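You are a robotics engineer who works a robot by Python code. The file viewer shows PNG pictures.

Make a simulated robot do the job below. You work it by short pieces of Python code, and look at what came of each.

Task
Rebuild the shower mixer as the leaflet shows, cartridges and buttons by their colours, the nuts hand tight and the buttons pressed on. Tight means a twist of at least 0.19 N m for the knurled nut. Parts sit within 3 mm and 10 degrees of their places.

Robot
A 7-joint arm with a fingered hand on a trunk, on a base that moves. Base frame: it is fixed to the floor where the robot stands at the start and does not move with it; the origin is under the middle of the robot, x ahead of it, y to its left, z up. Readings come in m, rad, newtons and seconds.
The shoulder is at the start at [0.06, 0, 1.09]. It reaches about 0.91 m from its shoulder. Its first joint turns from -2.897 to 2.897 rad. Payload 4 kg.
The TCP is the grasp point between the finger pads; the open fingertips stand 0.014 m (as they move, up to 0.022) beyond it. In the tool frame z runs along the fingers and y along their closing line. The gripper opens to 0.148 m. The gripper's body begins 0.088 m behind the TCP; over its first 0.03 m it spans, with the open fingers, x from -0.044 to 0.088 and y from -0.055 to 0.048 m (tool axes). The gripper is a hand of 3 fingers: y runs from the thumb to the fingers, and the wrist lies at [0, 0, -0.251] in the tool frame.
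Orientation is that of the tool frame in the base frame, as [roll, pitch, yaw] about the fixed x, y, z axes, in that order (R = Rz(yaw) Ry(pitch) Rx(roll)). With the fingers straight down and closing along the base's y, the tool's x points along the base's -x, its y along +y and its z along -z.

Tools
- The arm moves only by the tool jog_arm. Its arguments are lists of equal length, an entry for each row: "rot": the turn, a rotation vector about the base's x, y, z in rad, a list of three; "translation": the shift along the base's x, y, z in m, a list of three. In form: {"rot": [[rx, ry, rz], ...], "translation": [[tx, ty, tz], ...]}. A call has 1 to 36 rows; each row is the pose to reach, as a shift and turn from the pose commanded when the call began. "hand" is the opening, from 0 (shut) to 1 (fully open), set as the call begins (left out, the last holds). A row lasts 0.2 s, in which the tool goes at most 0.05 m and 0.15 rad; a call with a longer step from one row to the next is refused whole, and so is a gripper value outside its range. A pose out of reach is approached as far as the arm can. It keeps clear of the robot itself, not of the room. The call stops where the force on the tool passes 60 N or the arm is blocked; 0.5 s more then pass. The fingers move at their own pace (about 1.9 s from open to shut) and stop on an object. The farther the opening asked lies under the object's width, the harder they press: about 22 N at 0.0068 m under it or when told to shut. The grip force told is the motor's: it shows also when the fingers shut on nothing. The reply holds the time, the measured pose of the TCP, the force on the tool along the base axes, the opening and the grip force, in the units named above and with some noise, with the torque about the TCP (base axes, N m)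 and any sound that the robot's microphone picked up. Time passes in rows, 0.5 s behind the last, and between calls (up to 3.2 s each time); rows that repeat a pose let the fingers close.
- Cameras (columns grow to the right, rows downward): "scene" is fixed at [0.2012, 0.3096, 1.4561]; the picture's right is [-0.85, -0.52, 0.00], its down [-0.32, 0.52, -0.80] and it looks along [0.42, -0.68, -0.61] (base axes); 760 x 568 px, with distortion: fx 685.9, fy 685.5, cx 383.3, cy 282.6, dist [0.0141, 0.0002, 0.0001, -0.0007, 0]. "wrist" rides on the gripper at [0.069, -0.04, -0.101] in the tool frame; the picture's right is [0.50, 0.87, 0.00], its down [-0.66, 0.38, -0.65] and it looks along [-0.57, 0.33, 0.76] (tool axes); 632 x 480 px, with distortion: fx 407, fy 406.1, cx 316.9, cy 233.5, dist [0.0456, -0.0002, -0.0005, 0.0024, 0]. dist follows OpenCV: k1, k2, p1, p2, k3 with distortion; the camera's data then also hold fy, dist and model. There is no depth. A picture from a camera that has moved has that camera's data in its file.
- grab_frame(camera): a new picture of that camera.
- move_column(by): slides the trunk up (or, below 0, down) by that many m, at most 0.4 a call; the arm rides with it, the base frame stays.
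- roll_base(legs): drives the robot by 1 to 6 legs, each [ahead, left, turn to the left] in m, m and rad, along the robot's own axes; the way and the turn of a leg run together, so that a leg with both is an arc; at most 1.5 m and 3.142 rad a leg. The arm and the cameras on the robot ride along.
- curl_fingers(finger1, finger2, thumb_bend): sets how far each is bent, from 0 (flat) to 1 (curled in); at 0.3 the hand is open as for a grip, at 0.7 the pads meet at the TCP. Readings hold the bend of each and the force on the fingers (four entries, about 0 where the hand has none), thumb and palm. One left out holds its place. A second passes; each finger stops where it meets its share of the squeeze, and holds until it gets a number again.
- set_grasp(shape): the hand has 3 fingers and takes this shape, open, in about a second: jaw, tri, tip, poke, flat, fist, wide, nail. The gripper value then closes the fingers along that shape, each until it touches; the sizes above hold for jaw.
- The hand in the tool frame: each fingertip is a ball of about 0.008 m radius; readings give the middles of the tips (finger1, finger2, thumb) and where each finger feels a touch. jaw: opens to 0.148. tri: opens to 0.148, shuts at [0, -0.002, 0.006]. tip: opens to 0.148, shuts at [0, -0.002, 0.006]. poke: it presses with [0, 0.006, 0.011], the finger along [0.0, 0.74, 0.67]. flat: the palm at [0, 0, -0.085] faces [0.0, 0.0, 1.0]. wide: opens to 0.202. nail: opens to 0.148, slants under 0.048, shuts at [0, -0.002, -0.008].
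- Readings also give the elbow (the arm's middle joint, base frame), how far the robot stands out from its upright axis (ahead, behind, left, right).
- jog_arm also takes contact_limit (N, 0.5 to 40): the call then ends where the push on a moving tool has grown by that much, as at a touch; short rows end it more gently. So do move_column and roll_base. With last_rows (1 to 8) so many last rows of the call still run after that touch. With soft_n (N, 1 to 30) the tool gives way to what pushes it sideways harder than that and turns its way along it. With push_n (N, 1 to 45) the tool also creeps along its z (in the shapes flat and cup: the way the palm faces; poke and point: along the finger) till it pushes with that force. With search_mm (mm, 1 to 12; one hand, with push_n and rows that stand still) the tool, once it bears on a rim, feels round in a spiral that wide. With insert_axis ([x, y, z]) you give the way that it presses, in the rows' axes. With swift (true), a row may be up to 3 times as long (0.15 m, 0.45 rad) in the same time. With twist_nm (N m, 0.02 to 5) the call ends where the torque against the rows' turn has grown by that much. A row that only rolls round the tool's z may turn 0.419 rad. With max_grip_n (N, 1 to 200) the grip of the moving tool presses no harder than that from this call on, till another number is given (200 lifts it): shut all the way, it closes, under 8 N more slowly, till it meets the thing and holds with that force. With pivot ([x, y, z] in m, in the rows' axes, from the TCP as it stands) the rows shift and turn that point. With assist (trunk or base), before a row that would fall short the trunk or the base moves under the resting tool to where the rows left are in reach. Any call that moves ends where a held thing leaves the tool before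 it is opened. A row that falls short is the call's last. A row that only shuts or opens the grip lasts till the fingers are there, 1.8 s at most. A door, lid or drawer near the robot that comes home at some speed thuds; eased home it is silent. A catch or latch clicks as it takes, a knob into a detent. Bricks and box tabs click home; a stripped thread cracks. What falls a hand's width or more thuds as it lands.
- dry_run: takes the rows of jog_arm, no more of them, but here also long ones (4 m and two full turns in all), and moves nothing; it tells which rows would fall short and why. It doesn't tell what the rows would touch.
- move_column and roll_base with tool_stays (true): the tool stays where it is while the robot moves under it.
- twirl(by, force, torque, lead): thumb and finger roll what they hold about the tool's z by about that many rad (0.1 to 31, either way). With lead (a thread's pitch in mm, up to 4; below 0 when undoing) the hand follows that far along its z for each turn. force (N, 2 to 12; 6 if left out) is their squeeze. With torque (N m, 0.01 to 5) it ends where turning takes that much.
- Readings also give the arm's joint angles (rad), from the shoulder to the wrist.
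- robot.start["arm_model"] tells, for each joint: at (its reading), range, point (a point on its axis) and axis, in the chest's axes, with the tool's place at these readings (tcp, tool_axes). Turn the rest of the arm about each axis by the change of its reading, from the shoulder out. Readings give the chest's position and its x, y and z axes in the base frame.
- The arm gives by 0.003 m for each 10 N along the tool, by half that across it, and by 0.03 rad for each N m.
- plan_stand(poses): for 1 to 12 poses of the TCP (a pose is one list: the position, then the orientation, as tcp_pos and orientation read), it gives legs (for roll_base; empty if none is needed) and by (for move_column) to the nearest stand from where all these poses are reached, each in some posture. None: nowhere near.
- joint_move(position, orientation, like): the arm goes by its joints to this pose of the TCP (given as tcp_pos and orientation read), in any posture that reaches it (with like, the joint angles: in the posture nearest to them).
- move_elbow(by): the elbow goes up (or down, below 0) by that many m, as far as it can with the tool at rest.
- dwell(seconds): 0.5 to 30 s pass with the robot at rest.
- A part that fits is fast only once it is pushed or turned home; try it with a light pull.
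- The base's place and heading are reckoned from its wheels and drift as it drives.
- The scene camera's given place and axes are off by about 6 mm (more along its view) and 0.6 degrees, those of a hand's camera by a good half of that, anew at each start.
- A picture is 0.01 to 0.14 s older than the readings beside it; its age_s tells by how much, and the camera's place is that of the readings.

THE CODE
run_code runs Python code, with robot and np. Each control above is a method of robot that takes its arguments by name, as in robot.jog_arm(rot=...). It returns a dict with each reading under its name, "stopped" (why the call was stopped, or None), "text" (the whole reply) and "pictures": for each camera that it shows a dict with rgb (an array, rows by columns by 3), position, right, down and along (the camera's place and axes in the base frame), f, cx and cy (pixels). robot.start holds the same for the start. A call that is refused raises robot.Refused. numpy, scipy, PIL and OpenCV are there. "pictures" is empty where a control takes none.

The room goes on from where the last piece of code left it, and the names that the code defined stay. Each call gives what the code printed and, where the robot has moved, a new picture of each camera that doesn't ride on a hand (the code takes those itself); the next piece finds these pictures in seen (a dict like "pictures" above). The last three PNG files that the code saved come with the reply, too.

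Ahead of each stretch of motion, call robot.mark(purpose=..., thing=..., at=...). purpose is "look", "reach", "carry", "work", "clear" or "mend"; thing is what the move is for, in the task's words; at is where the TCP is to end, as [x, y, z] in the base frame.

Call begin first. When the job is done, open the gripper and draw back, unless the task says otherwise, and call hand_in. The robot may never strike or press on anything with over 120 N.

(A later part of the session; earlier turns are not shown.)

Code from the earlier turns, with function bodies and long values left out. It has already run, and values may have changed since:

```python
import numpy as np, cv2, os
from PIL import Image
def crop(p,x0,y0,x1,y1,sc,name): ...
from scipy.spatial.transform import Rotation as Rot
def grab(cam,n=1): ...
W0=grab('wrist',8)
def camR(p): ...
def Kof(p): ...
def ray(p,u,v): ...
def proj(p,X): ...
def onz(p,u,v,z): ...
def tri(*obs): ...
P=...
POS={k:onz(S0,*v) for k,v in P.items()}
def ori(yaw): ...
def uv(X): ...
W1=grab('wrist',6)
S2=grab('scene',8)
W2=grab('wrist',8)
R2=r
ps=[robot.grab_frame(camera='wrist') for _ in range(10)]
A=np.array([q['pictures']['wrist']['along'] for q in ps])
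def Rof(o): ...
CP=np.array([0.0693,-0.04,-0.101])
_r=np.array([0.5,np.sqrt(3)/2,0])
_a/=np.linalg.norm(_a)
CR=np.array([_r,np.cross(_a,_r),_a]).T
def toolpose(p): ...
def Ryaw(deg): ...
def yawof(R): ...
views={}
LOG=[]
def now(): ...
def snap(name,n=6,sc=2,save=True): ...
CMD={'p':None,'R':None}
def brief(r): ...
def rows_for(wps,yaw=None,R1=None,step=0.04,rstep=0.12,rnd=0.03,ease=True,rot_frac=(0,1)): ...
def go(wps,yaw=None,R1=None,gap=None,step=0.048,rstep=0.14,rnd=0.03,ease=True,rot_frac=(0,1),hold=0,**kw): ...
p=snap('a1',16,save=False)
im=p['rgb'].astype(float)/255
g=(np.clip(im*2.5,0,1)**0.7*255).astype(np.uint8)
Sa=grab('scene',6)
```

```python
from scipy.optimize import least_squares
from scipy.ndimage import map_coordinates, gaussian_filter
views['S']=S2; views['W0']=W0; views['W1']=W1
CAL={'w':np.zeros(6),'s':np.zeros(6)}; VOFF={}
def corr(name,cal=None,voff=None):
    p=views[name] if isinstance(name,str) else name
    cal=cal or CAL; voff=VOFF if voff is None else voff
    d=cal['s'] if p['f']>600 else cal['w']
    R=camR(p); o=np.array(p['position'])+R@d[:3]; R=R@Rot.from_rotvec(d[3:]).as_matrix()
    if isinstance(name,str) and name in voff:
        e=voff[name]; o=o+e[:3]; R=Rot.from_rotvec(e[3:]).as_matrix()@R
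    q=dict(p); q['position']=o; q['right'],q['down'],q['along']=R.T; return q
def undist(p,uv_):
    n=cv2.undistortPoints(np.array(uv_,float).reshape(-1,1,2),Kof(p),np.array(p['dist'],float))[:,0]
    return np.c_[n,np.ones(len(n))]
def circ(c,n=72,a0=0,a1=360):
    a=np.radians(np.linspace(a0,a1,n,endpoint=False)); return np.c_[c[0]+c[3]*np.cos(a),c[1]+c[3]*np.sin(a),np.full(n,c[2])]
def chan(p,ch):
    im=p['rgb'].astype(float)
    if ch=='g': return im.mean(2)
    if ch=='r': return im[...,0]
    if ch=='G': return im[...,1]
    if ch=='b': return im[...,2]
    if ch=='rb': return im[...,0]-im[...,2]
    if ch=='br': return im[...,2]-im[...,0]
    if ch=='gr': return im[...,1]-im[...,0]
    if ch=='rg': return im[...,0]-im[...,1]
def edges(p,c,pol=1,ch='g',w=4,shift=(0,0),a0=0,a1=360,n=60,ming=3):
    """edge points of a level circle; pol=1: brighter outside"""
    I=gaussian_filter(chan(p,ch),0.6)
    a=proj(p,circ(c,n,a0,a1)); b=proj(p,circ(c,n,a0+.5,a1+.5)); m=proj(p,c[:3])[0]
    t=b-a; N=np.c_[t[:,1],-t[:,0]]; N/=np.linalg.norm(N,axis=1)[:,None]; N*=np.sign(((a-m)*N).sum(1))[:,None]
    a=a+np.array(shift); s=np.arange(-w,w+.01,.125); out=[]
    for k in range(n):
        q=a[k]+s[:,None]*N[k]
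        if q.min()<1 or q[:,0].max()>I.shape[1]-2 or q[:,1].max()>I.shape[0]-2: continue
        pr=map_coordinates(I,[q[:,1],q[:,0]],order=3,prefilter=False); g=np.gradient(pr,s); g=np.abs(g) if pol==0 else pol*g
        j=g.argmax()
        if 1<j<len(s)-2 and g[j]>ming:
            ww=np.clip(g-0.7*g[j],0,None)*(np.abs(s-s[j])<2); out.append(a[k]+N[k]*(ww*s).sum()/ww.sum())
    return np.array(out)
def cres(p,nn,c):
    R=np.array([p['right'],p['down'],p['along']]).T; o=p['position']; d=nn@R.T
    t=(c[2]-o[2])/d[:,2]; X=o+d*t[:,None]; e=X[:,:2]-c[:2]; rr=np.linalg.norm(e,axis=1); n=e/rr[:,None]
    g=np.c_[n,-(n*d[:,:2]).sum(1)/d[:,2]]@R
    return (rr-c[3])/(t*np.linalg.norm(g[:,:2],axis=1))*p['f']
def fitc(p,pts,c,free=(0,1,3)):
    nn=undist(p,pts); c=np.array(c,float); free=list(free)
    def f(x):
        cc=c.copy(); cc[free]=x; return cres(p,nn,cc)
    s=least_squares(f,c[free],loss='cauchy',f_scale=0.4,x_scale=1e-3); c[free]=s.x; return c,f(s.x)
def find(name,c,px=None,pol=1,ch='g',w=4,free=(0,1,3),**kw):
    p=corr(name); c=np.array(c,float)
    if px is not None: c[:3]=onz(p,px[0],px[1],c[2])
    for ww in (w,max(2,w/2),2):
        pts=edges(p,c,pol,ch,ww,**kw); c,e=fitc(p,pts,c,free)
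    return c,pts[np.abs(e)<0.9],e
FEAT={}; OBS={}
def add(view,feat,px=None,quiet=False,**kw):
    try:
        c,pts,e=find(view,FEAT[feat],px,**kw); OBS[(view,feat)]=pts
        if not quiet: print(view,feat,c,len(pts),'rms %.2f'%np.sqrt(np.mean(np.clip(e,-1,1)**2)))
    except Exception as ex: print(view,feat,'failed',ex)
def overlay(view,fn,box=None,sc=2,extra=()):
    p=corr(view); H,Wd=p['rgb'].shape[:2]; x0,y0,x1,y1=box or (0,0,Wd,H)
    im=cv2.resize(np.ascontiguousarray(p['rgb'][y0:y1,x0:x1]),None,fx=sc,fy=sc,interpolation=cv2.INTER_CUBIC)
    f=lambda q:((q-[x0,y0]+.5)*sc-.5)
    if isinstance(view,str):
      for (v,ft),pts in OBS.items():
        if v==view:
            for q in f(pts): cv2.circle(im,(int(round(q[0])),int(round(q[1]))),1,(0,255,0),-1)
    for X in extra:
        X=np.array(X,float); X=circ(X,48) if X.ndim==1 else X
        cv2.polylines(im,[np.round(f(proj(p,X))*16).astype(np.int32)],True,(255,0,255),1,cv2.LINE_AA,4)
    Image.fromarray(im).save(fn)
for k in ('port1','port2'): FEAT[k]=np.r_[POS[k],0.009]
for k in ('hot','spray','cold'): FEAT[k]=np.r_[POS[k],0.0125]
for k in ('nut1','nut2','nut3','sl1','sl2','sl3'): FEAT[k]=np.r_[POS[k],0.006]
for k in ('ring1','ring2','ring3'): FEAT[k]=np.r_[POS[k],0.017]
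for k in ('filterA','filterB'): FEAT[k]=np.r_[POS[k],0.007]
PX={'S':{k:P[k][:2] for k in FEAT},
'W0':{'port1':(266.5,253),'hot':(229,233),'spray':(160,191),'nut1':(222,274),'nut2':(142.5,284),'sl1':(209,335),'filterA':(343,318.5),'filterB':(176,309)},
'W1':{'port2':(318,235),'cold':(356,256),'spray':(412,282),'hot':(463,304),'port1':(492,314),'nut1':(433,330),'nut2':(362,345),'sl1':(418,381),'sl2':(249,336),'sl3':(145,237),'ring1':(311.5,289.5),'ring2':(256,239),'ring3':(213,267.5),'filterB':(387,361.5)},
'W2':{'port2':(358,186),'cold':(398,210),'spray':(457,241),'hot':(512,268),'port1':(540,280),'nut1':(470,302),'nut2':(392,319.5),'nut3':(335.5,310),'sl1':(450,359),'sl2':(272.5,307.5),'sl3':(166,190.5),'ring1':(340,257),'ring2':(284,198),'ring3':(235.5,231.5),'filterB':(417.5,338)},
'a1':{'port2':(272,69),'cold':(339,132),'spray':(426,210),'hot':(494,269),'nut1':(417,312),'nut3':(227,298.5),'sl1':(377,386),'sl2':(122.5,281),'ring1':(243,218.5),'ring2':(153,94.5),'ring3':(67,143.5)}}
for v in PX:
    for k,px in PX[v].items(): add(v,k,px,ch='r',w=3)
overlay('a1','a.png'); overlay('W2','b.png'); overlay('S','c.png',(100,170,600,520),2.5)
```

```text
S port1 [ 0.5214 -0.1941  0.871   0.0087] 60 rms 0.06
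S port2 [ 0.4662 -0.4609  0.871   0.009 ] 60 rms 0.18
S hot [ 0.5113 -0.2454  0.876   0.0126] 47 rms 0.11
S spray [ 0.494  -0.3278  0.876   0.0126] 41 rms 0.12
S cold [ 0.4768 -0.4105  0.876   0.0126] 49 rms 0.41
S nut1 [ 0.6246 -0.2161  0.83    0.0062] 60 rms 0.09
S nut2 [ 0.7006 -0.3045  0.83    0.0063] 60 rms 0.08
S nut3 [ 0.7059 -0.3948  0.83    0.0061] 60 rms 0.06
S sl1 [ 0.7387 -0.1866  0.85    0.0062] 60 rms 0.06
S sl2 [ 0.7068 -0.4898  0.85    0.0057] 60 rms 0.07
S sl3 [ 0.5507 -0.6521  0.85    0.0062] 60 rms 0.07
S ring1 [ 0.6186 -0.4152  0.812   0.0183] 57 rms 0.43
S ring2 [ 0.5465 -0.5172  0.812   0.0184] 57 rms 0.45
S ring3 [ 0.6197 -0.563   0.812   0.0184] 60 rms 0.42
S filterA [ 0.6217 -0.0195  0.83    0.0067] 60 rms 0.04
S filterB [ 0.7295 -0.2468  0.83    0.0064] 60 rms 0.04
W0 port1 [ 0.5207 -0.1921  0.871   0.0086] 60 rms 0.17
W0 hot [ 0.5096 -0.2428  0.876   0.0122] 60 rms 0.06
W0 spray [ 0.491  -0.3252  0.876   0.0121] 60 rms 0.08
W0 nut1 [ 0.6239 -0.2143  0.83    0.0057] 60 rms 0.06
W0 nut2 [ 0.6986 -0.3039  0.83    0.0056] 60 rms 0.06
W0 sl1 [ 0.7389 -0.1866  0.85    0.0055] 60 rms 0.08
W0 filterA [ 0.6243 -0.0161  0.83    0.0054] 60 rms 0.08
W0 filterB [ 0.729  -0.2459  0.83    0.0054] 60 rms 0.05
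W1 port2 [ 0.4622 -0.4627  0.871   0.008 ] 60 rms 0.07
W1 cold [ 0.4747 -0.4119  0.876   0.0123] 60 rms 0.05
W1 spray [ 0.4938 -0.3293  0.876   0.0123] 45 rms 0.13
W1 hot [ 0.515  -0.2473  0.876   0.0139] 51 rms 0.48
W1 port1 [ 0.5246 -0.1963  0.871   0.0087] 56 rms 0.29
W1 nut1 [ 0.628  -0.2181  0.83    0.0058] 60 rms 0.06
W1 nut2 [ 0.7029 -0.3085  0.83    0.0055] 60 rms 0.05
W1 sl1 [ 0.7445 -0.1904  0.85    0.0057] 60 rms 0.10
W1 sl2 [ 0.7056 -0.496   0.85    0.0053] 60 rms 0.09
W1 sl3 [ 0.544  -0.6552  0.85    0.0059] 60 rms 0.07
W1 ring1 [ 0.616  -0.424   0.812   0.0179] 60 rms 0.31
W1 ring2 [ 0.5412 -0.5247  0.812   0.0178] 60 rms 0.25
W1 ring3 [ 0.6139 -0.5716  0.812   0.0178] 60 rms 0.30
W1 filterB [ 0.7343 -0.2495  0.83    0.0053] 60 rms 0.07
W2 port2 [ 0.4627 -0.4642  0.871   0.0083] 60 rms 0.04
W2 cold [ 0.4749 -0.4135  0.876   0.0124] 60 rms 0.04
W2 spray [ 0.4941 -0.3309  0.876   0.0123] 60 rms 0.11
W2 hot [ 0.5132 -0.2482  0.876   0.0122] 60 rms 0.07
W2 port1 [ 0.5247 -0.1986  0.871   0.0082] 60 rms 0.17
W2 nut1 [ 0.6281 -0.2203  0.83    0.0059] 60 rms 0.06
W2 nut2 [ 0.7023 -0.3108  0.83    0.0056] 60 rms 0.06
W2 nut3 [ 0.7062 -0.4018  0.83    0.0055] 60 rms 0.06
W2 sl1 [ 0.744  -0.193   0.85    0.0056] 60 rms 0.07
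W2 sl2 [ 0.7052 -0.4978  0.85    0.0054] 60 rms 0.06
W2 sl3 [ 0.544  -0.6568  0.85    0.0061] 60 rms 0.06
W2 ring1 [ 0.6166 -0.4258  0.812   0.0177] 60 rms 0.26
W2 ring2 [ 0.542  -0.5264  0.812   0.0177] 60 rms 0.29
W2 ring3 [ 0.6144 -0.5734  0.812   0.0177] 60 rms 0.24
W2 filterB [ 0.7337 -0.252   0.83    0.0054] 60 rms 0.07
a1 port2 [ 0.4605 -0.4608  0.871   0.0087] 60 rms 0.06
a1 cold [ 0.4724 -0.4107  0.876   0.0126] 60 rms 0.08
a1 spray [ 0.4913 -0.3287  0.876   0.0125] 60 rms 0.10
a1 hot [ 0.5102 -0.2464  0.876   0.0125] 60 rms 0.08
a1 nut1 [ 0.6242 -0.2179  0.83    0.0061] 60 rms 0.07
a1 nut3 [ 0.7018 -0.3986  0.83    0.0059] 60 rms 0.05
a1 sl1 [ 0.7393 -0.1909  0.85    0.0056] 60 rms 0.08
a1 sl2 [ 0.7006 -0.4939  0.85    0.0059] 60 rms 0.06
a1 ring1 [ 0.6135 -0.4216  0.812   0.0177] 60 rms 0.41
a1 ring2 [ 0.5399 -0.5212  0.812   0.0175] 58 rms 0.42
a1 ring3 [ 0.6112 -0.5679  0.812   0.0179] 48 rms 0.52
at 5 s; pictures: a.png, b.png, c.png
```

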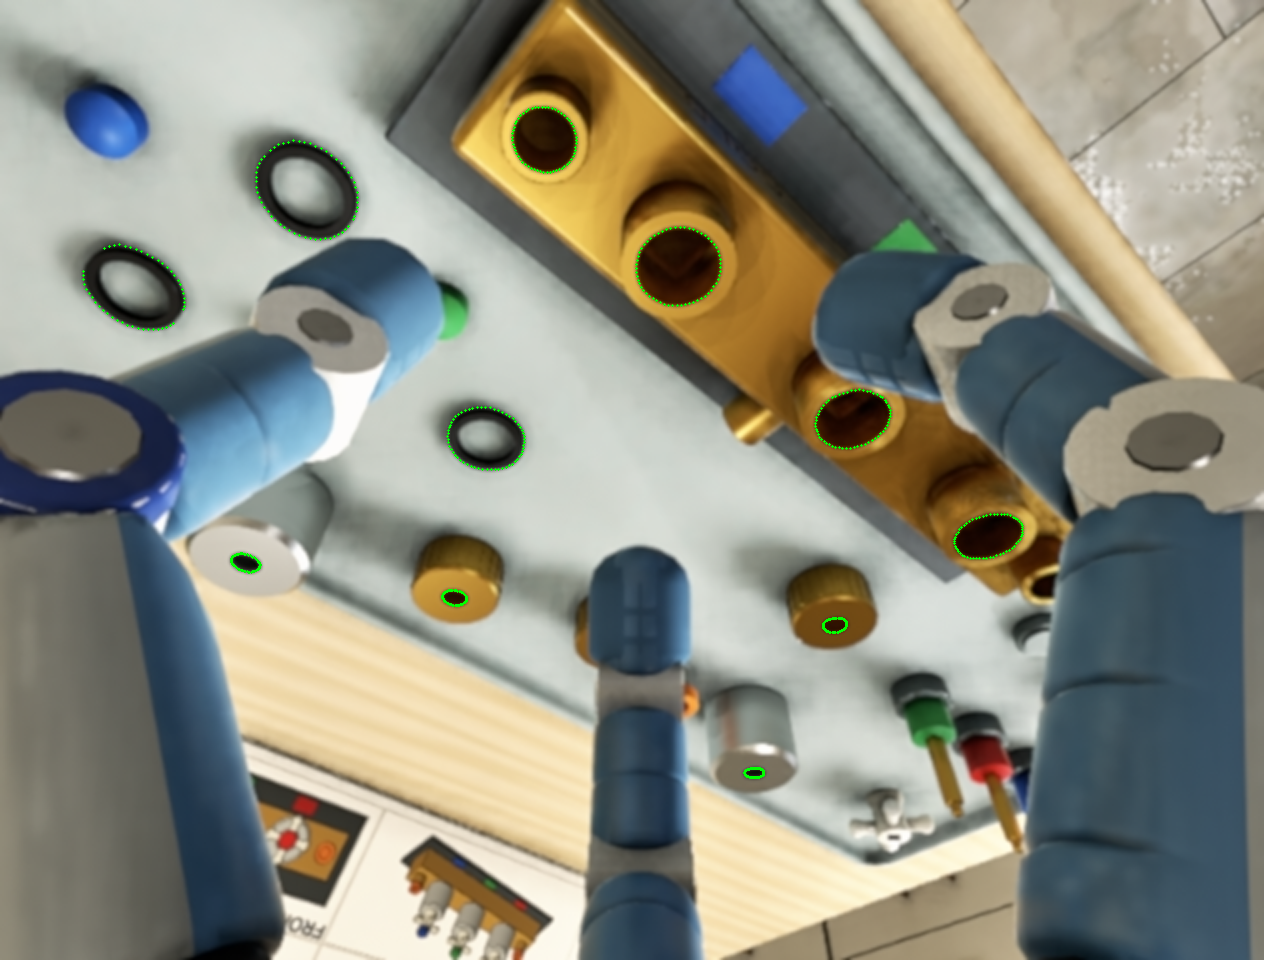

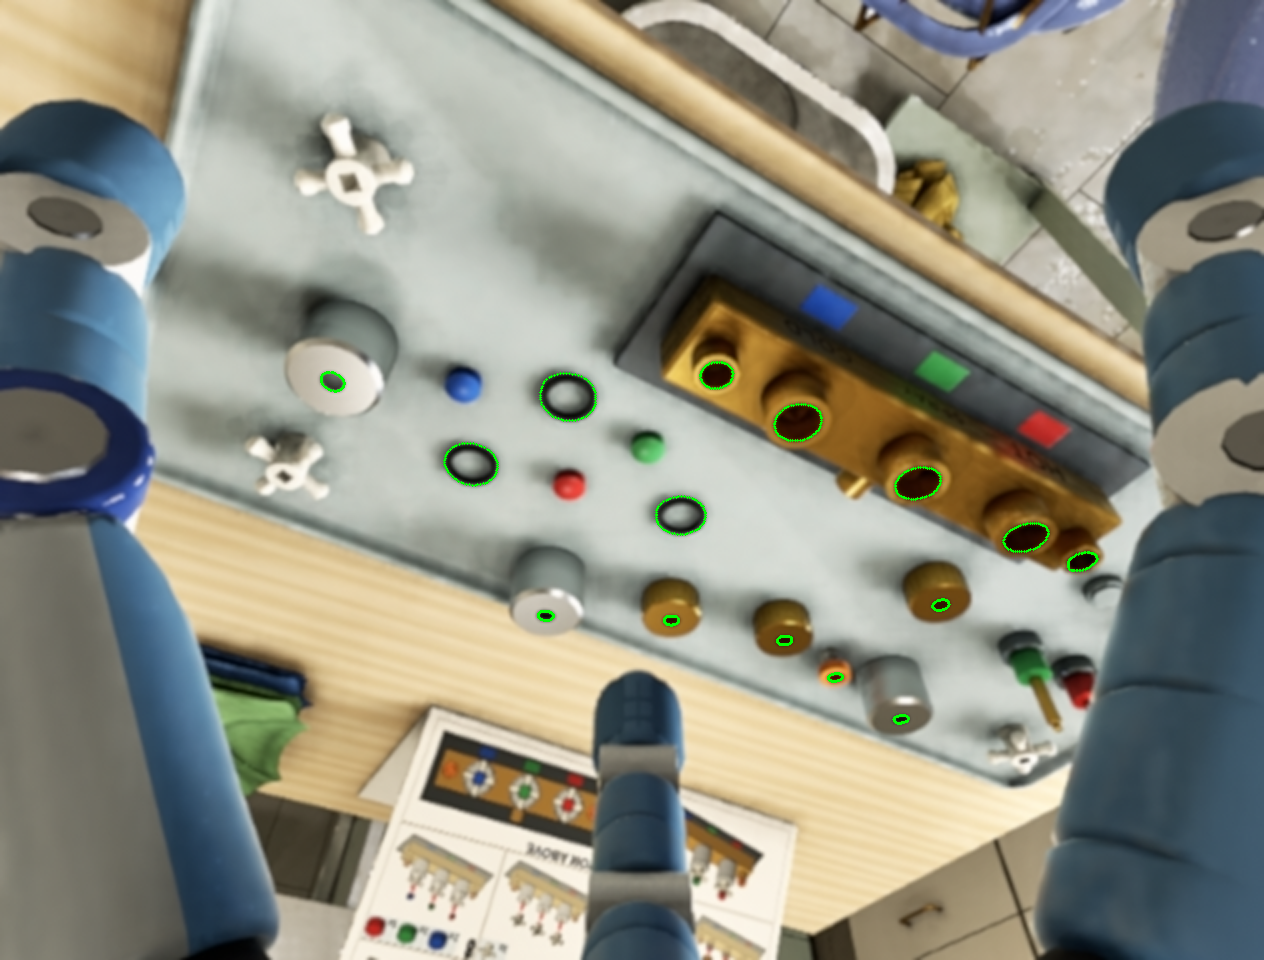

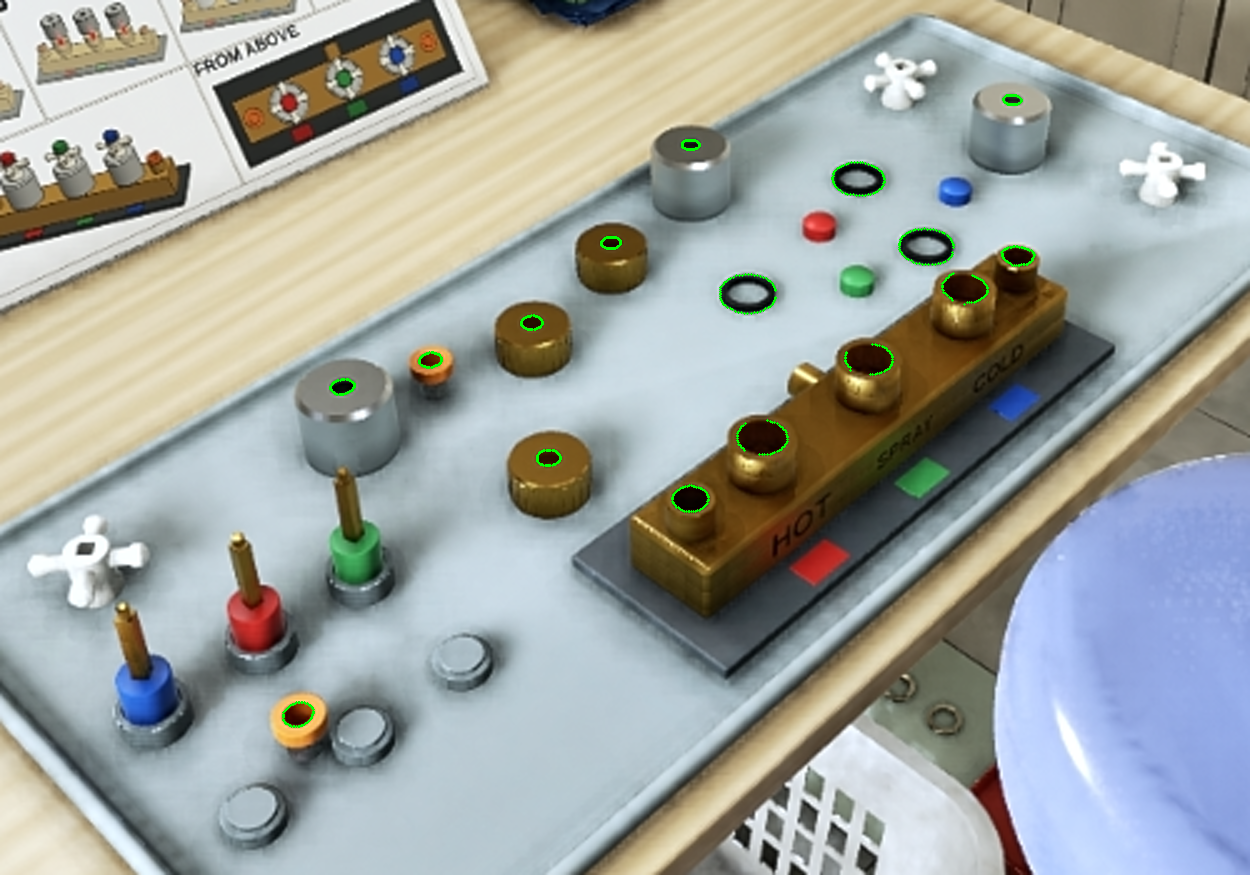

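```python
CEN={}
def centres():
    for (v,k),pts in OBS.items():
        key=(v,k)
        if key in CEN and CEN[key][2] is pts: continue
        p=corr(v); c=FEAT[k].copy(); c[:3]=onz(p,*pts.mean(0),c[2]); c,e=fitc(p,pts,c)
        sig=max(0.15,2*np.sqrt(np.mean(np.clip(e,-1,1)**2)))*(1 if len(pts)>50 else 2)
        CEN[key]=(proj(p,c[:3])[0],sig,pts,c[3])
GROUPS=[('hot','spray','cold'),('port1','port2'),('nut1','nut2','nut3'),('sl1','sl2','sl3'),('ring1','ring2','ring3'),('filterA','filterB')]
VSIG={'W0':[.01,.01,.0005,.001,.001,.02],'W1':[.005,.005,.0005,.001,.001,.01]}
TOOLPTS=[]
def BA(verbose=True,vs=(0.0002,0.0005)):
    centres()
    keys=[k for k in CEN if k in OBS]
    fs=sorted({k for v,k in keys}); vn=sorted({v for v,k in keys if views[v]['f']<600})
    x0=np.r_[CAL['w'],CAL['s'],np.concatenate([VOFF.get(v,np.zeros(6)) for v in vn]),np.concatenate([FEAT[k][:3] for k in fs])]
    byv={}
    for v,k in keys: byv.setdefault(v,[]).append(k)
    F0={k:FEAT[k][:3].copy() for k in fs}
    base={v:(camR(views[v]),np.array(views[v]['position'])) for v in byv}
    NN={v:undist(views[v],[CEN[(v,k)][0] for k in byv[v]])[:,:2] for v in byv}
    SG={v:np.array([CEN[(v,k)][1] for k in byv[v]]) for v in byv}
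    def un(x):
        return {'w':x[:6],'s':x[6:12]},{v:x[12+6*i:18+6*i] for i,v in enumerate(vn)},{k:x[12+6*len(vn)+3*i:15+6*len(vn)+3*i] for i,k in enumerate(fs)}
    def f(x,det=False):
        cal,vo,F=un(x); out=[]; D={}
        for v in byv:
            R,o=base[v]; d=cal['s'] if views[v]['f']>600 else cal['w']
            o=o+R@d[:3]; R=R@cv2.Rodrigues(d[3:])[0]
            if v in vo: o=o+vo[v][:3]; R=cv2.Rodrigues(vo[v][3:])[0]@R
            Xc=(np.array([F[k] for k in byv[v]])-o)@R
            e=(Xc[:,:2]/Xc[:,2:]-NN[v])*views[v]['f']; D[v]=e; out.append((e/SG[v][:,None]).ravel())
        if det: return D
        out+= [cal['w']/([.003]*3+[.005]*3),cal['s']/([.008]*3+[.015]*3)]
        for v in vn: out.append(vo[v]/np.array(VSIG.get(v,[vs[0]]*3+[vs[1]]*3)))
        for g in GROUPS:
            zs=[F[k][2] for k in g if k in F]
            if len(zs)>1: out.append((np.array(zs)-np.mean(zs))/0.0002)
        for k in fs: out.append((F[k]-F0[k])/0.03)
        for X,n_,sg in TOOLPTS:
            d=cal['w']; Xc=(X-(CP+CR@d[:3]))@(CR@cv2.Rodrigues(d[3:])[0]); out.append((Xc[:2]/Xc[2]-n_)*407/sg)
        return np.concatenate(out)
    s=least_squares(f,x0,loss='soft_l1',f_scale=2,x_scale=1e-3)
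    cal,vo,F=un(s.x); CAL.update(cal); VOFF.update(vo)
    cov=np.linalg.inv(s.jac.T@s.jac); sd=un(np.sqrt(np.diag(cov)))
    for k in fs:
        FEAT[k][:3]=F[k]
    if verbose:
        print('cost',s.cost,len(s.fun)); print('w',cal['w'],'+-',sd[0]['w'],'tool',CR@cal['w'][:3]); print('s',cal['s'])
        D=f(s.x,True)
        for v in byv: print(v,'rms %.2f'%np.sqrt((D[v]**2).mean()),VOFF.get(v,''),[(k,e.round(1).tolist()) for k,e in zip(byv[v],D[v]) if np.abs(e).max()>0.7])
        if verbose!=2:
          for k in fs: print(k,F[k],'+-',sd[2][k],'r %.4f'%np.median([CEN[(v,kk)][3] for v,kk in keys if kk==k]))
BA()
```

```text
cost 16.120805225937836 228
w [-0.0014 -0.0022 -0.003   0.0049  0.0069 -0.0101] +- [0.0024 0.0027 0.0029 0.0018 0.0025 0.0032] tool [ 0.0025 -0.003  -0.0008]
s [ 0.0004  0.0041 -0.0071  0.0008  0.0053  0.0044]
S rms 0.09  []
W0 rms 0.08 [-0.0025 -0.0011  0.0001  0.     -0.0005 -0.0069] []
W1 rms 0.33 [-0.0003 -0.0016  0.     -0.0002  0.0006 -0.0006] [('hot', [1.5, -0.7])]
W2 rms 0.07 [-0.      0.0001 -0.      0.0004  0.0002  0.0009] []
a1 rms 0.10 [ 0.0001 -0.0001  0.     -0.0003 -0.0002 -0.0007] []
cold [ 0.4698 -0.4125  0.8727] +- [0.0026 0.0026 0.0031] r 0.0125
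filterA [ 0.6182 -0.0184  0.8271] +- [0.0026 0.0028 0.0031] r 0.0060
filterB [ 0.7253 -0.2483  0.8271] +- [0.0029 0.0031 0.0031] r 0.0054
hot [ 0.5059 -0.2459  0.8727] +- [0.0024 0.0025 0.0031] r 0.0125
nut1 [ 0.6202 -0.217   0.8265] +- [0.0026 0.0028 0.0031] r 0.0059
nut2 [ 0.6962 -0.3068  0.8264] +- [0.0029 0.0031 0.0031] r 0.0056
nut3 [ 0.7012 -0.3982  0.8264] +- [0.0031 0.0032 0.0031] r 0.0059
port1 [ 0.517  -0.1949  0.8668] +- [0.0024 0.0025 0.0031] r 0.0086
port2 [ 0.4587 -0.4635  0.8669] +- [0.0027 0.0026 0.0031] r 0.0085
ring1 [ 0.6152 -0.4219  0.8046] +- [0.003  0.003  0.0032] r 0.0178
ring2 [ 0.5413 -0.5249  0.8046] +- [0.003  0.0029 0.0032] r 0.0177
ring3 [ 0.6152 -0.5719  0.8046] +- [0.0033 0.0031 0.0032] r 0.0178
sl1 [ 0.7358 -0.1884  0.8463] +- [0.0029 0.0031 0.0031] r 0.0056
sl2 [ 0.7019 -0.4945  0.8463] +- [0.0032 0.0033 0.0031] r 0.0056
sl3 [ 0.5429 -0.6568  0.8463] +- [0.0033 0.003  0.0031] r 0.0061
spray [ 0.4879 -0.3292  0.8727] +- [0.0025 0.0025 0.0031] r 0.0123
at 5 s; pictures: none, as the robot has not moved
```

```python
def sphere_outline(p,C,r):
    d=C-p['position']; L=np.linalg.norm(d); d/=L; a=np.cross(d,[0.1,0.2,1]); a/=np.linalg.norm(a); b=np.cross(d,a)
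    t=np.linspace(0,2*np.pi,40); return C-d*r*r/L+r*np.sqrt(1-r*r/L/L)*(np.cos(t)[:,None]*a+np.sin(t)[:,None]*b)
def tips_world(view,tips):
    p,R=toolpose(views[view]); return [p+R@np.array(t) for t in tips]
tw=tips_world('W2',R2['fingertips'])
overlay('W2','a.png',extra=[sphere_outline(corr('W2'),t,.008) for t in tw])
overlay('S','c.png',(560,20,740,170),6,extra=[sphere_outline(corr('S'),t,.008) for t in tw])
tw=tips_world('a1',LOG[-1][0]['fingertips'])
overlay('a1','b.png',(100,80,560,400),3,extra=[sphere_outline(corr('a1'),t,.008) for t in tw])
```

```text
at 5 s; pictures: a.png, c.png, b.png
```

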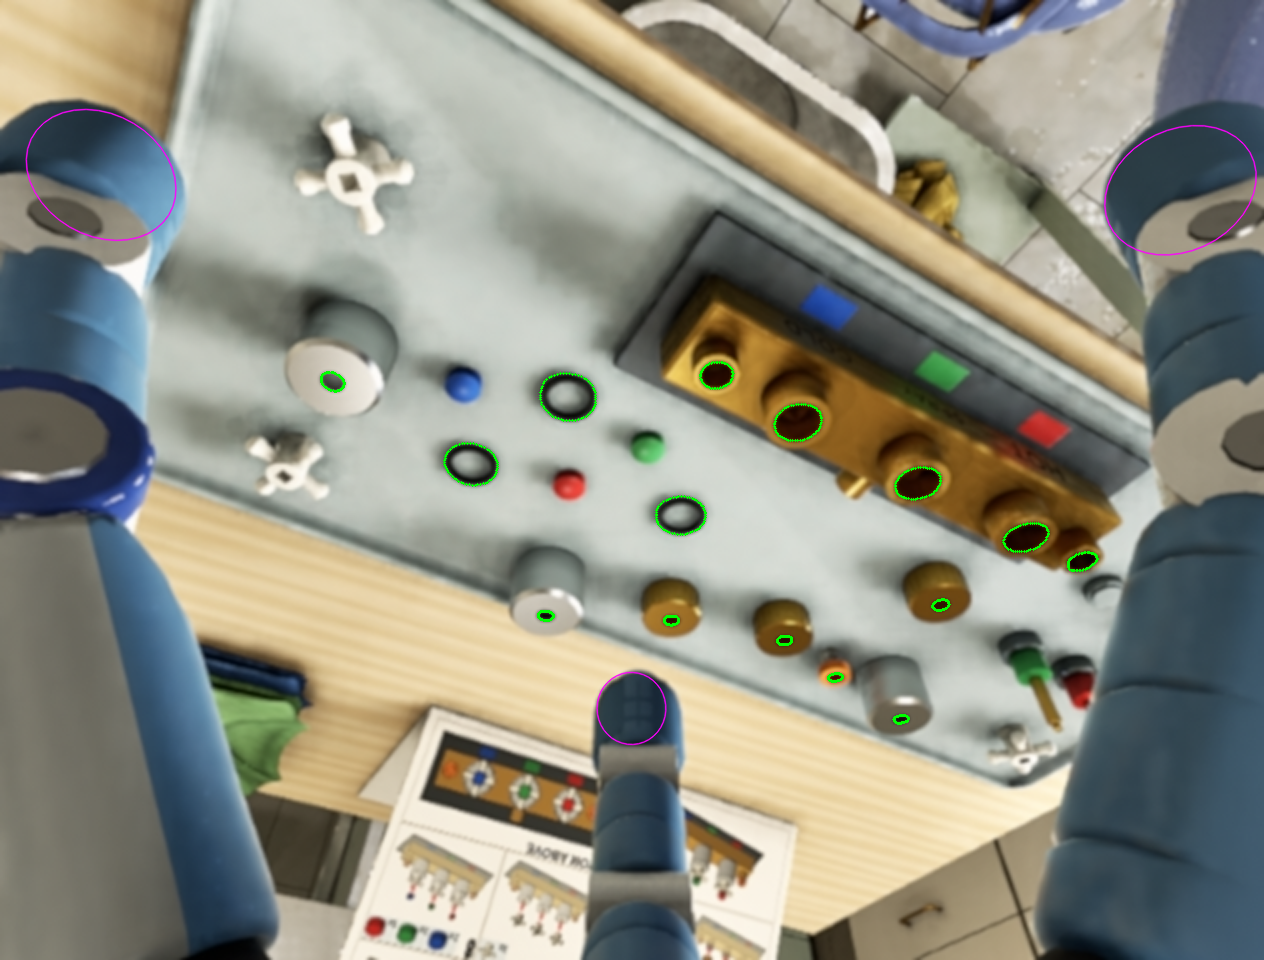

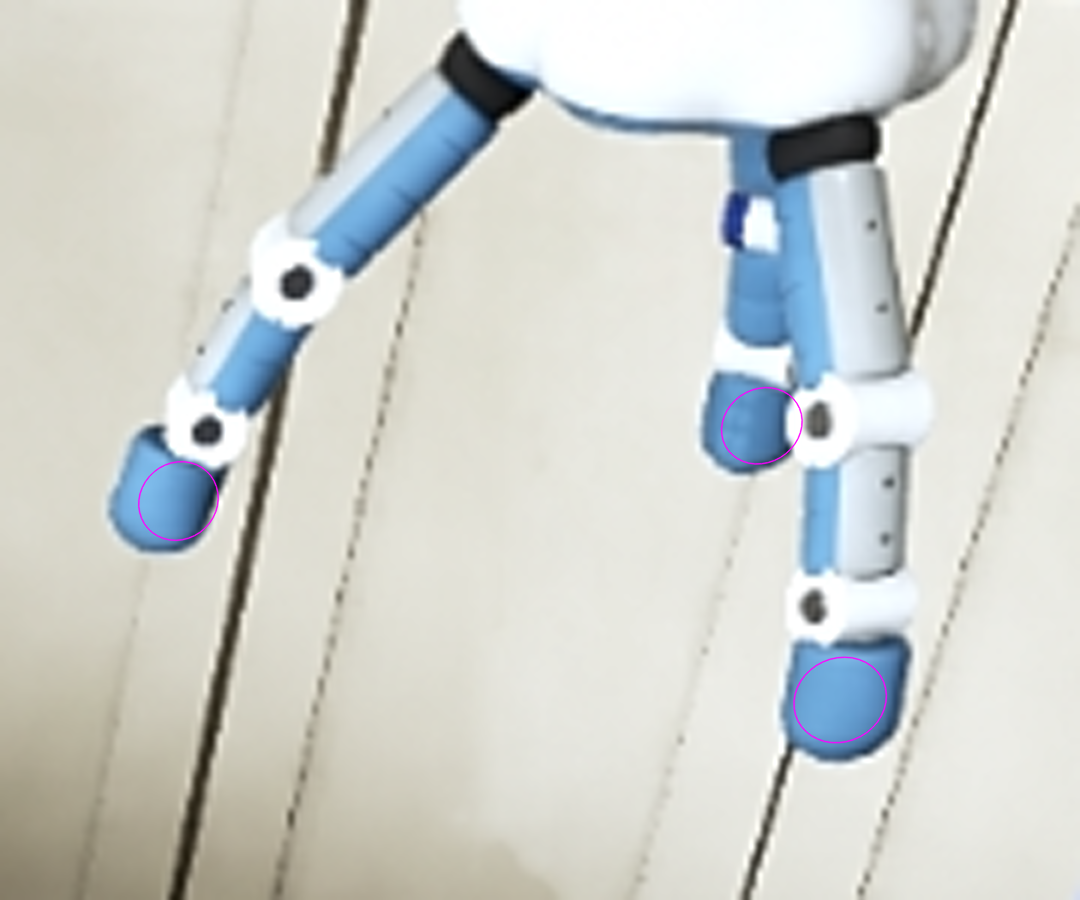

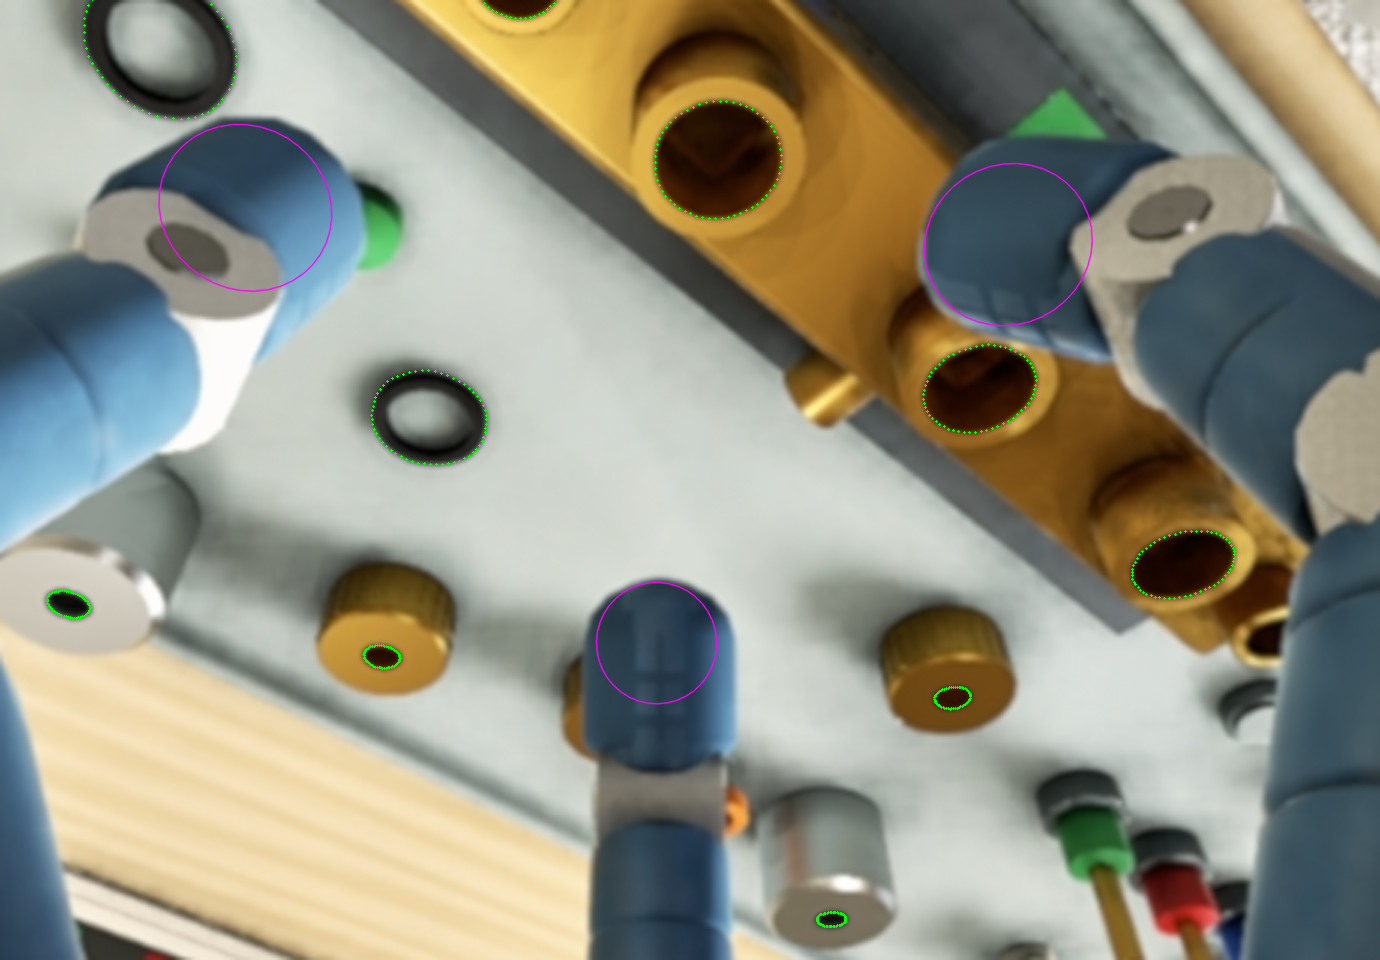

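```python
del OBS[('W1','hot')]
fB=FEAT['filterB']
r=go([[0.70,-0.265,0.92],[fB[0],fB[1],0.875]],yaw=3,gap=0.036,rnd=0.04)
snap('a2'); print(r['fingertips'])
```

```text
t 8.3 tcp [ 0.7256 -0.2479  0.8764] yaw 3.1 tilt [0.0013 0.0015] F [-0.3, 0.6, 0.0] T [0.02, -0.04, -0.03] gap 0.035 grip 0.1 [0.0, 0.0, 0.0, 0.0, 0.1, 0.1] STOP: None
   | joints allow a turn about the tool's z of: [5.236, -1.92]
[[0.0223, 0.0128, 0.006], [-0.0216, 0.0138, 0.0063], [-0.0006, -0.0253, 0.0062]]
at 8 s; pictures: scene, w_a2.png
```

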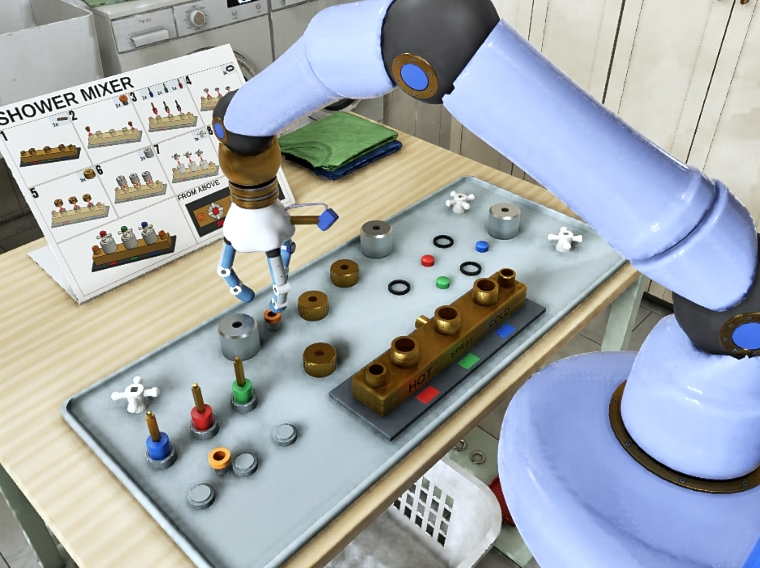

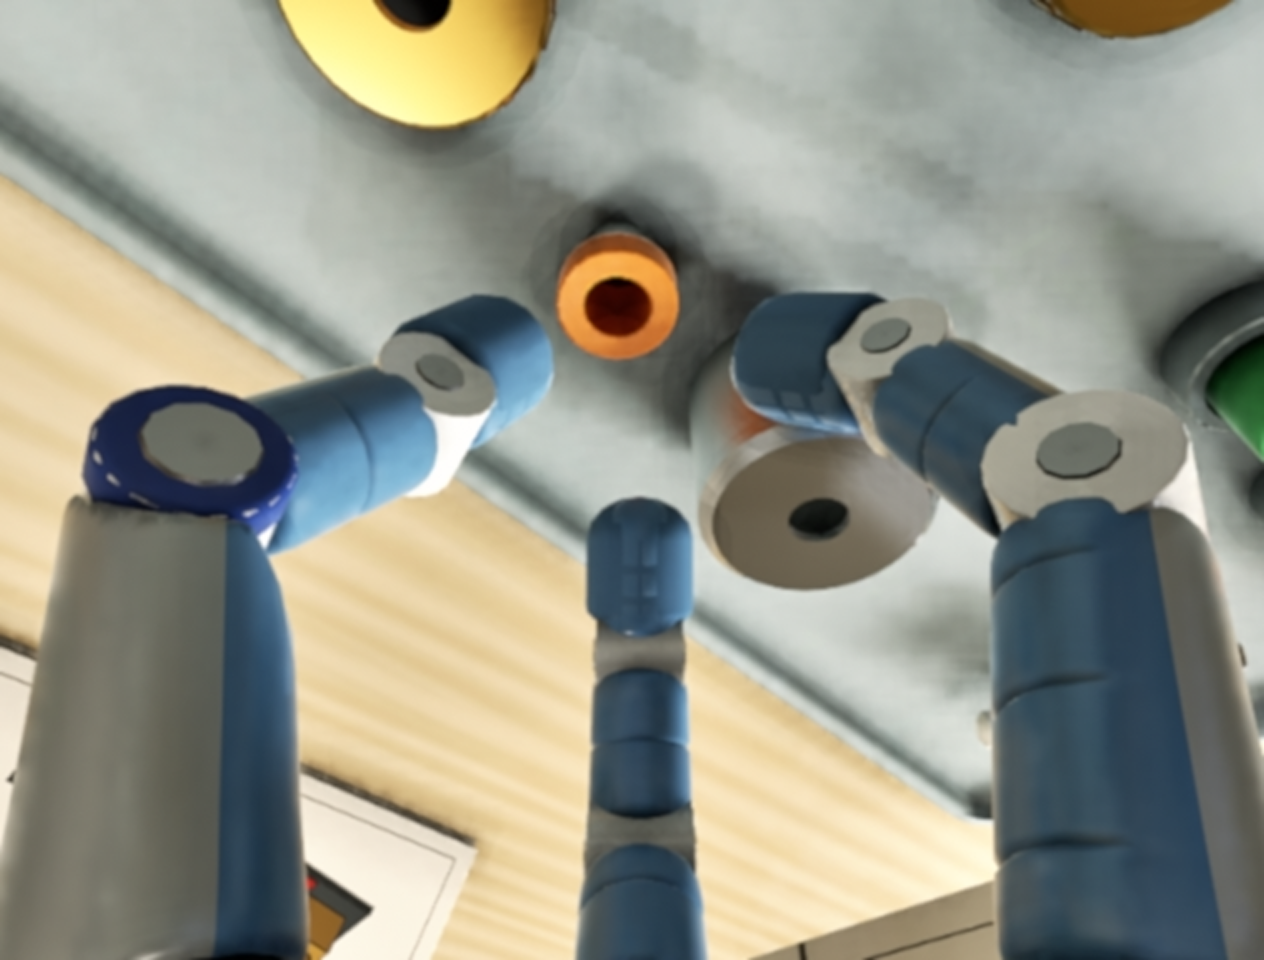

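```python
add('a2','filterB',(309,153),ch='r',w=4); add('a2','sl1',(409,259),ch='r')
# finger 2 lies in the tool's plane of symmetry: its middle line in the picture
def midline(view,row,x0=280,x1=365):
    I=gaussian_filter(chan(views[view],'br'),0.7)[row,x0:x1]; g=np.gradient(I)
    def pk(g):
        j=g.argmax(); w_=np.clip(g-0.5*g[j],0,None)*(np.abs(np.arange(len(g))-j)<3); return (w_*np.arange(len(g))).sum()/w_.sum()
    return x0+pk(g),x0+pk(-g)
for v,rows in (('a2',(275,290,350,390,450,470)),('a1',(300,320,370,410,460)),('W2',(360,400,425,470))):
    for row in rows:
        a,b=midline(v,row); print(v,row,round(a,1),round(b,1),round((a+b)/2,2))
BA(2); print(FEAT['filterB'])
BA(2,vs=(0.0005,0.0015)); print(FEAT['filterB'])
for r_,p_,R_ in LOG: print(np.array(r_['tcp_pos'])-p_,Rot.from_matrix(Rof(r_['orientation'])@R_.T).as_rotvec())
```

```text
a2 filterB [ 0.7289 -0.2505  0.8271  0.0069] 60 rms 0.12
a2 sl1 [ 0.7397 -0.1893  0.8463  0.0066] 53 rms 0.34
a2 275 280.9 345.8 313.39
a2 290 293.0 345.9 319.44
a2 350 296.2 343.5 319.87
a2 390 295.0 344.9 319.92
a2 450 289.4 350.8 320.08
a2 470 287.9 352.6 320.25
a1 300 293.9 344.7 319.32
a1 320 293.6 287.3 290.46
a1 370 297.1 342.6 319.88
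a1 410 295.3 344.2 319.75
a1 460 291.8 349.5 320.66
W2 360 296.8 340.5 318.69
W2 400 297.9 291.0 294.43
W2 425 347.7 342.4 345.04
W2 470 293.1 347.3 320.22
cost 20.902184847984508 236
w [-0.003  -0.0081 -0.0059  0.0019  0.     -0.0029] +- [0.0022 0.0034 0.0032 0.0011 0.0012 0.0017] tool [ 0.0072 -0.0076  0.0008]
s [-0.0011  0.0013 -0.0058  0.0004  0.0123  0.0116]
S rms 0.08  []
W0 rms 0.08 [-0.001   0.0002  0.0002  0.0002 -0.0006 -0.0062] []
W1 rms 0.09 [-0.0003 -0.0006 -0.0001 -0.0002  0.0009 -0.0007] []
W2 rms 0.07 [-0.0001  0.0001 -0.0001  0.0005  0.0004  0.0009] []
a1 rms 0.12 [ 0.0003 -0.0002  0.0002 -0.0004 -0.0008 -0.0009] []
a2 rms 0.40 [-0.0001  0.0001 -0.0001 -0.      0.0001  0.    ] []
[ 0.7248 -0.256   0.8264  0.007 ]
cost 10.76817360137792 236
w [-0.0012 -0.0038 -0.0025  0.0019  0.0013 -0.0041] +- [0.0025 0.003  0.0028 0.0015 0.0017 0.0022] tool [ 0.0033 -0.0033  0.0006]
s [-0.005   0.0021 -0.0056  0.0009  0.0111  0.0108]
S rms 0.08  []
W0 rms 0.08 [-0.0008 -0.0008  0.0002  0.0002 -0.0007 -0.0061] []
W1 rms 0.09 [-0.0003 -0.0004 -0.0001 -0.0002  0.0008 -0.0004] []
W2 rms 0.06 [-0.0002  0.0003 -0.0002  0.0011  0.0004  0.0014] []
a1 rms 0.10 [ 0.0004 -0.0004  0.0004 -0.0008 -0.0011 -0.0009] []
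a2 rms 0.16 [-0.0002  0.     -0.0003 -0.0001  0.0005 -0.    ] []
[ 0.7276 -0.2518  0.8277  0.007 ]
[0.0005 0.0012 0.0024] [-0.0015 -0.0004 -0.0008]
[-0.0009 -0.0014 -0.0012] [-0.0041  0.0013  0.    ]
at 8 s; pictures: none, as the robot has not moved
```

```python
def toolcam(view,d):
    q=dict(views[view]); R=CR@cv2.Rodrigues(np.array(d[3:]))[0]; q['position']=CP+CR@d[:3]; q['right'],q['down'],q['along']=R.T; return q
AZ=np.radians([30,150,270])
def tipmodel(q,rad,i,r,hl,slant):
    e=np.array([np.cos(AZ[i]),np.sin(AZ[i]),0]); lat=np.array([-e[1],e[0],0]); C=e*rad+[0,0,.0062]
    dr=-e*np.sin(slant)+np.array([0,0,np.cos(slant)])
    d=C-q['position']; L=np.linalg.norm(d); d/=L; a=np.cross(d,[0.1,0.2,1]); a/=np.linalg.norm(a); b=np.cross(d,a)
    t=np.linspace(0,2*np.pi,90,endpoint=False); n=np.cos(t)[:,None]*a+np.sin(t)[:,None]*b-d*r/L; n/=np.linalg.norm(n,axis=1)[:,None]
    nl=n@lat; sup=(r*r*n+((r+hl)**2-r*r)*nl[:,None]*lat); sup/=np.sqrt((sup*n).sum(1))[:,None]
    X=C+sup; m=n@dr>0.1
    return X[m],n[m]
TIPV={'W2':(0.082,np.radians(-12)),'a2':(0.0256,np.radians(42))}
d=np.r_[-0.001,-0.003,-0.0025,0.002,0.001,-0.003]; r_,hl=0.008,0.002
for it,w_ in enumerate((7,4,3)):
    E=[]
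    for v,(rad,sl) in TIPV.items():
        q=toolcam(v,d); im=views[v]['rgb'].astype(float)
        for i in range(3):
            X,n=tipmodel(q,rad,i,r_,hl,sl); a=proj(q,X); N=proj(q,X+n*1e-3)-a; N/=np.linalg.norm(N,axis=1)[:,None]
            s=np.arange(-w_,w_+.01,.25)
            for k in range(len(a)):
                pp=a[k]+s[:,None]*N[k]
                if pp[:,0].min()<1 or pp[:,0].max()>630: continue
                pr=np.array([map_coordinates(im[...,c],[pp[:,1],pp[:,0]],order=3,prefilter=False) for c in (0,)])[0]; g=np.gradient(pr,s); j=g.argmax()
                if 0<j<len(s)-1 and g[j]>8: E.append((v,i,X[k],n[k],pp[j],N[k]))
    def f(x):
        dd=np.r_[x[:3],d[3:]] if False else x[:6]; out=[]
        for v,(rad,sl) in TIPV.items():
            q=toolcam(v,dd); EE=[e for e in E if e[0]==v]
            X=np.array([e[2]+e[3]*x[6] for e in EE]); out.append(((proj(q,X)-np.array([e[4] for e in EE]))*np.array([e[5] for e in EE])).sum(1)/3)
        out.append((dd[3:]-[0.0019,0.001,-0.003])/0.0015); out.append([x[6]/0.0005])
        return np.concatenate(out)
    s=least_squares(f,np.r_[d,0],loss='soft_l1',f_scale=.5,x_scale=1e-3); d=s.x[:6]
    print(d,s.x[6],'tool',CR@d[:3],len(E),np.sqrt(np.mean(s.fun**2))*3)
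def tipov(v,box,sc,fn):
    q=toolcam(v,d); x0,y0,x1,y1=box
    im=cv2.resize(np.ascontiguousarray(q['rgb'][y0:y1,x0:x1]),None,fx=sc,fy=sc,interpolation=cv2.INTER_CUBIC)
    for i in range(3):
        X,n=tipmodel(q,TIPV[v][0],i,r_,hl,TIPV[v][1])
        for u_ in (proj(q,X)-[x0,y0]+.5)*sc-.5: cv2.circle(im,(int(u_[0]),int(u_[1])),1,(255,0,255),-1)
    Image.fromarray(im).save(fn)
tipov('a2',(180,100,480,330),4,'a.png'); tipov('W2',(0,0,632,400),2,'b.png')
```

```text
[-0.0012 -0.0028 -0.0025  0.0026  0.0013 -0.0031] -0.00010311630892225179 tool [ 0.0026 -0.003  -0.    ] 200 1.9080892950106694
[-0.0012 -0.0028 -0.0024  0.0023  0.0011 -0.003 ] -0.00019292211174616827 tool [ 0.0026 -0.0029  0.    ] 189 1.3934043102244424
[-0.0012 -0.0029 -0.0022  0.0021  0.0011 -0.003 ] -0.0002147771865457748 tool [ 0.0025 -0.0029  0.0002] 179 1.1477259994779145
at 8 s; pictures: a.png, b.png
```

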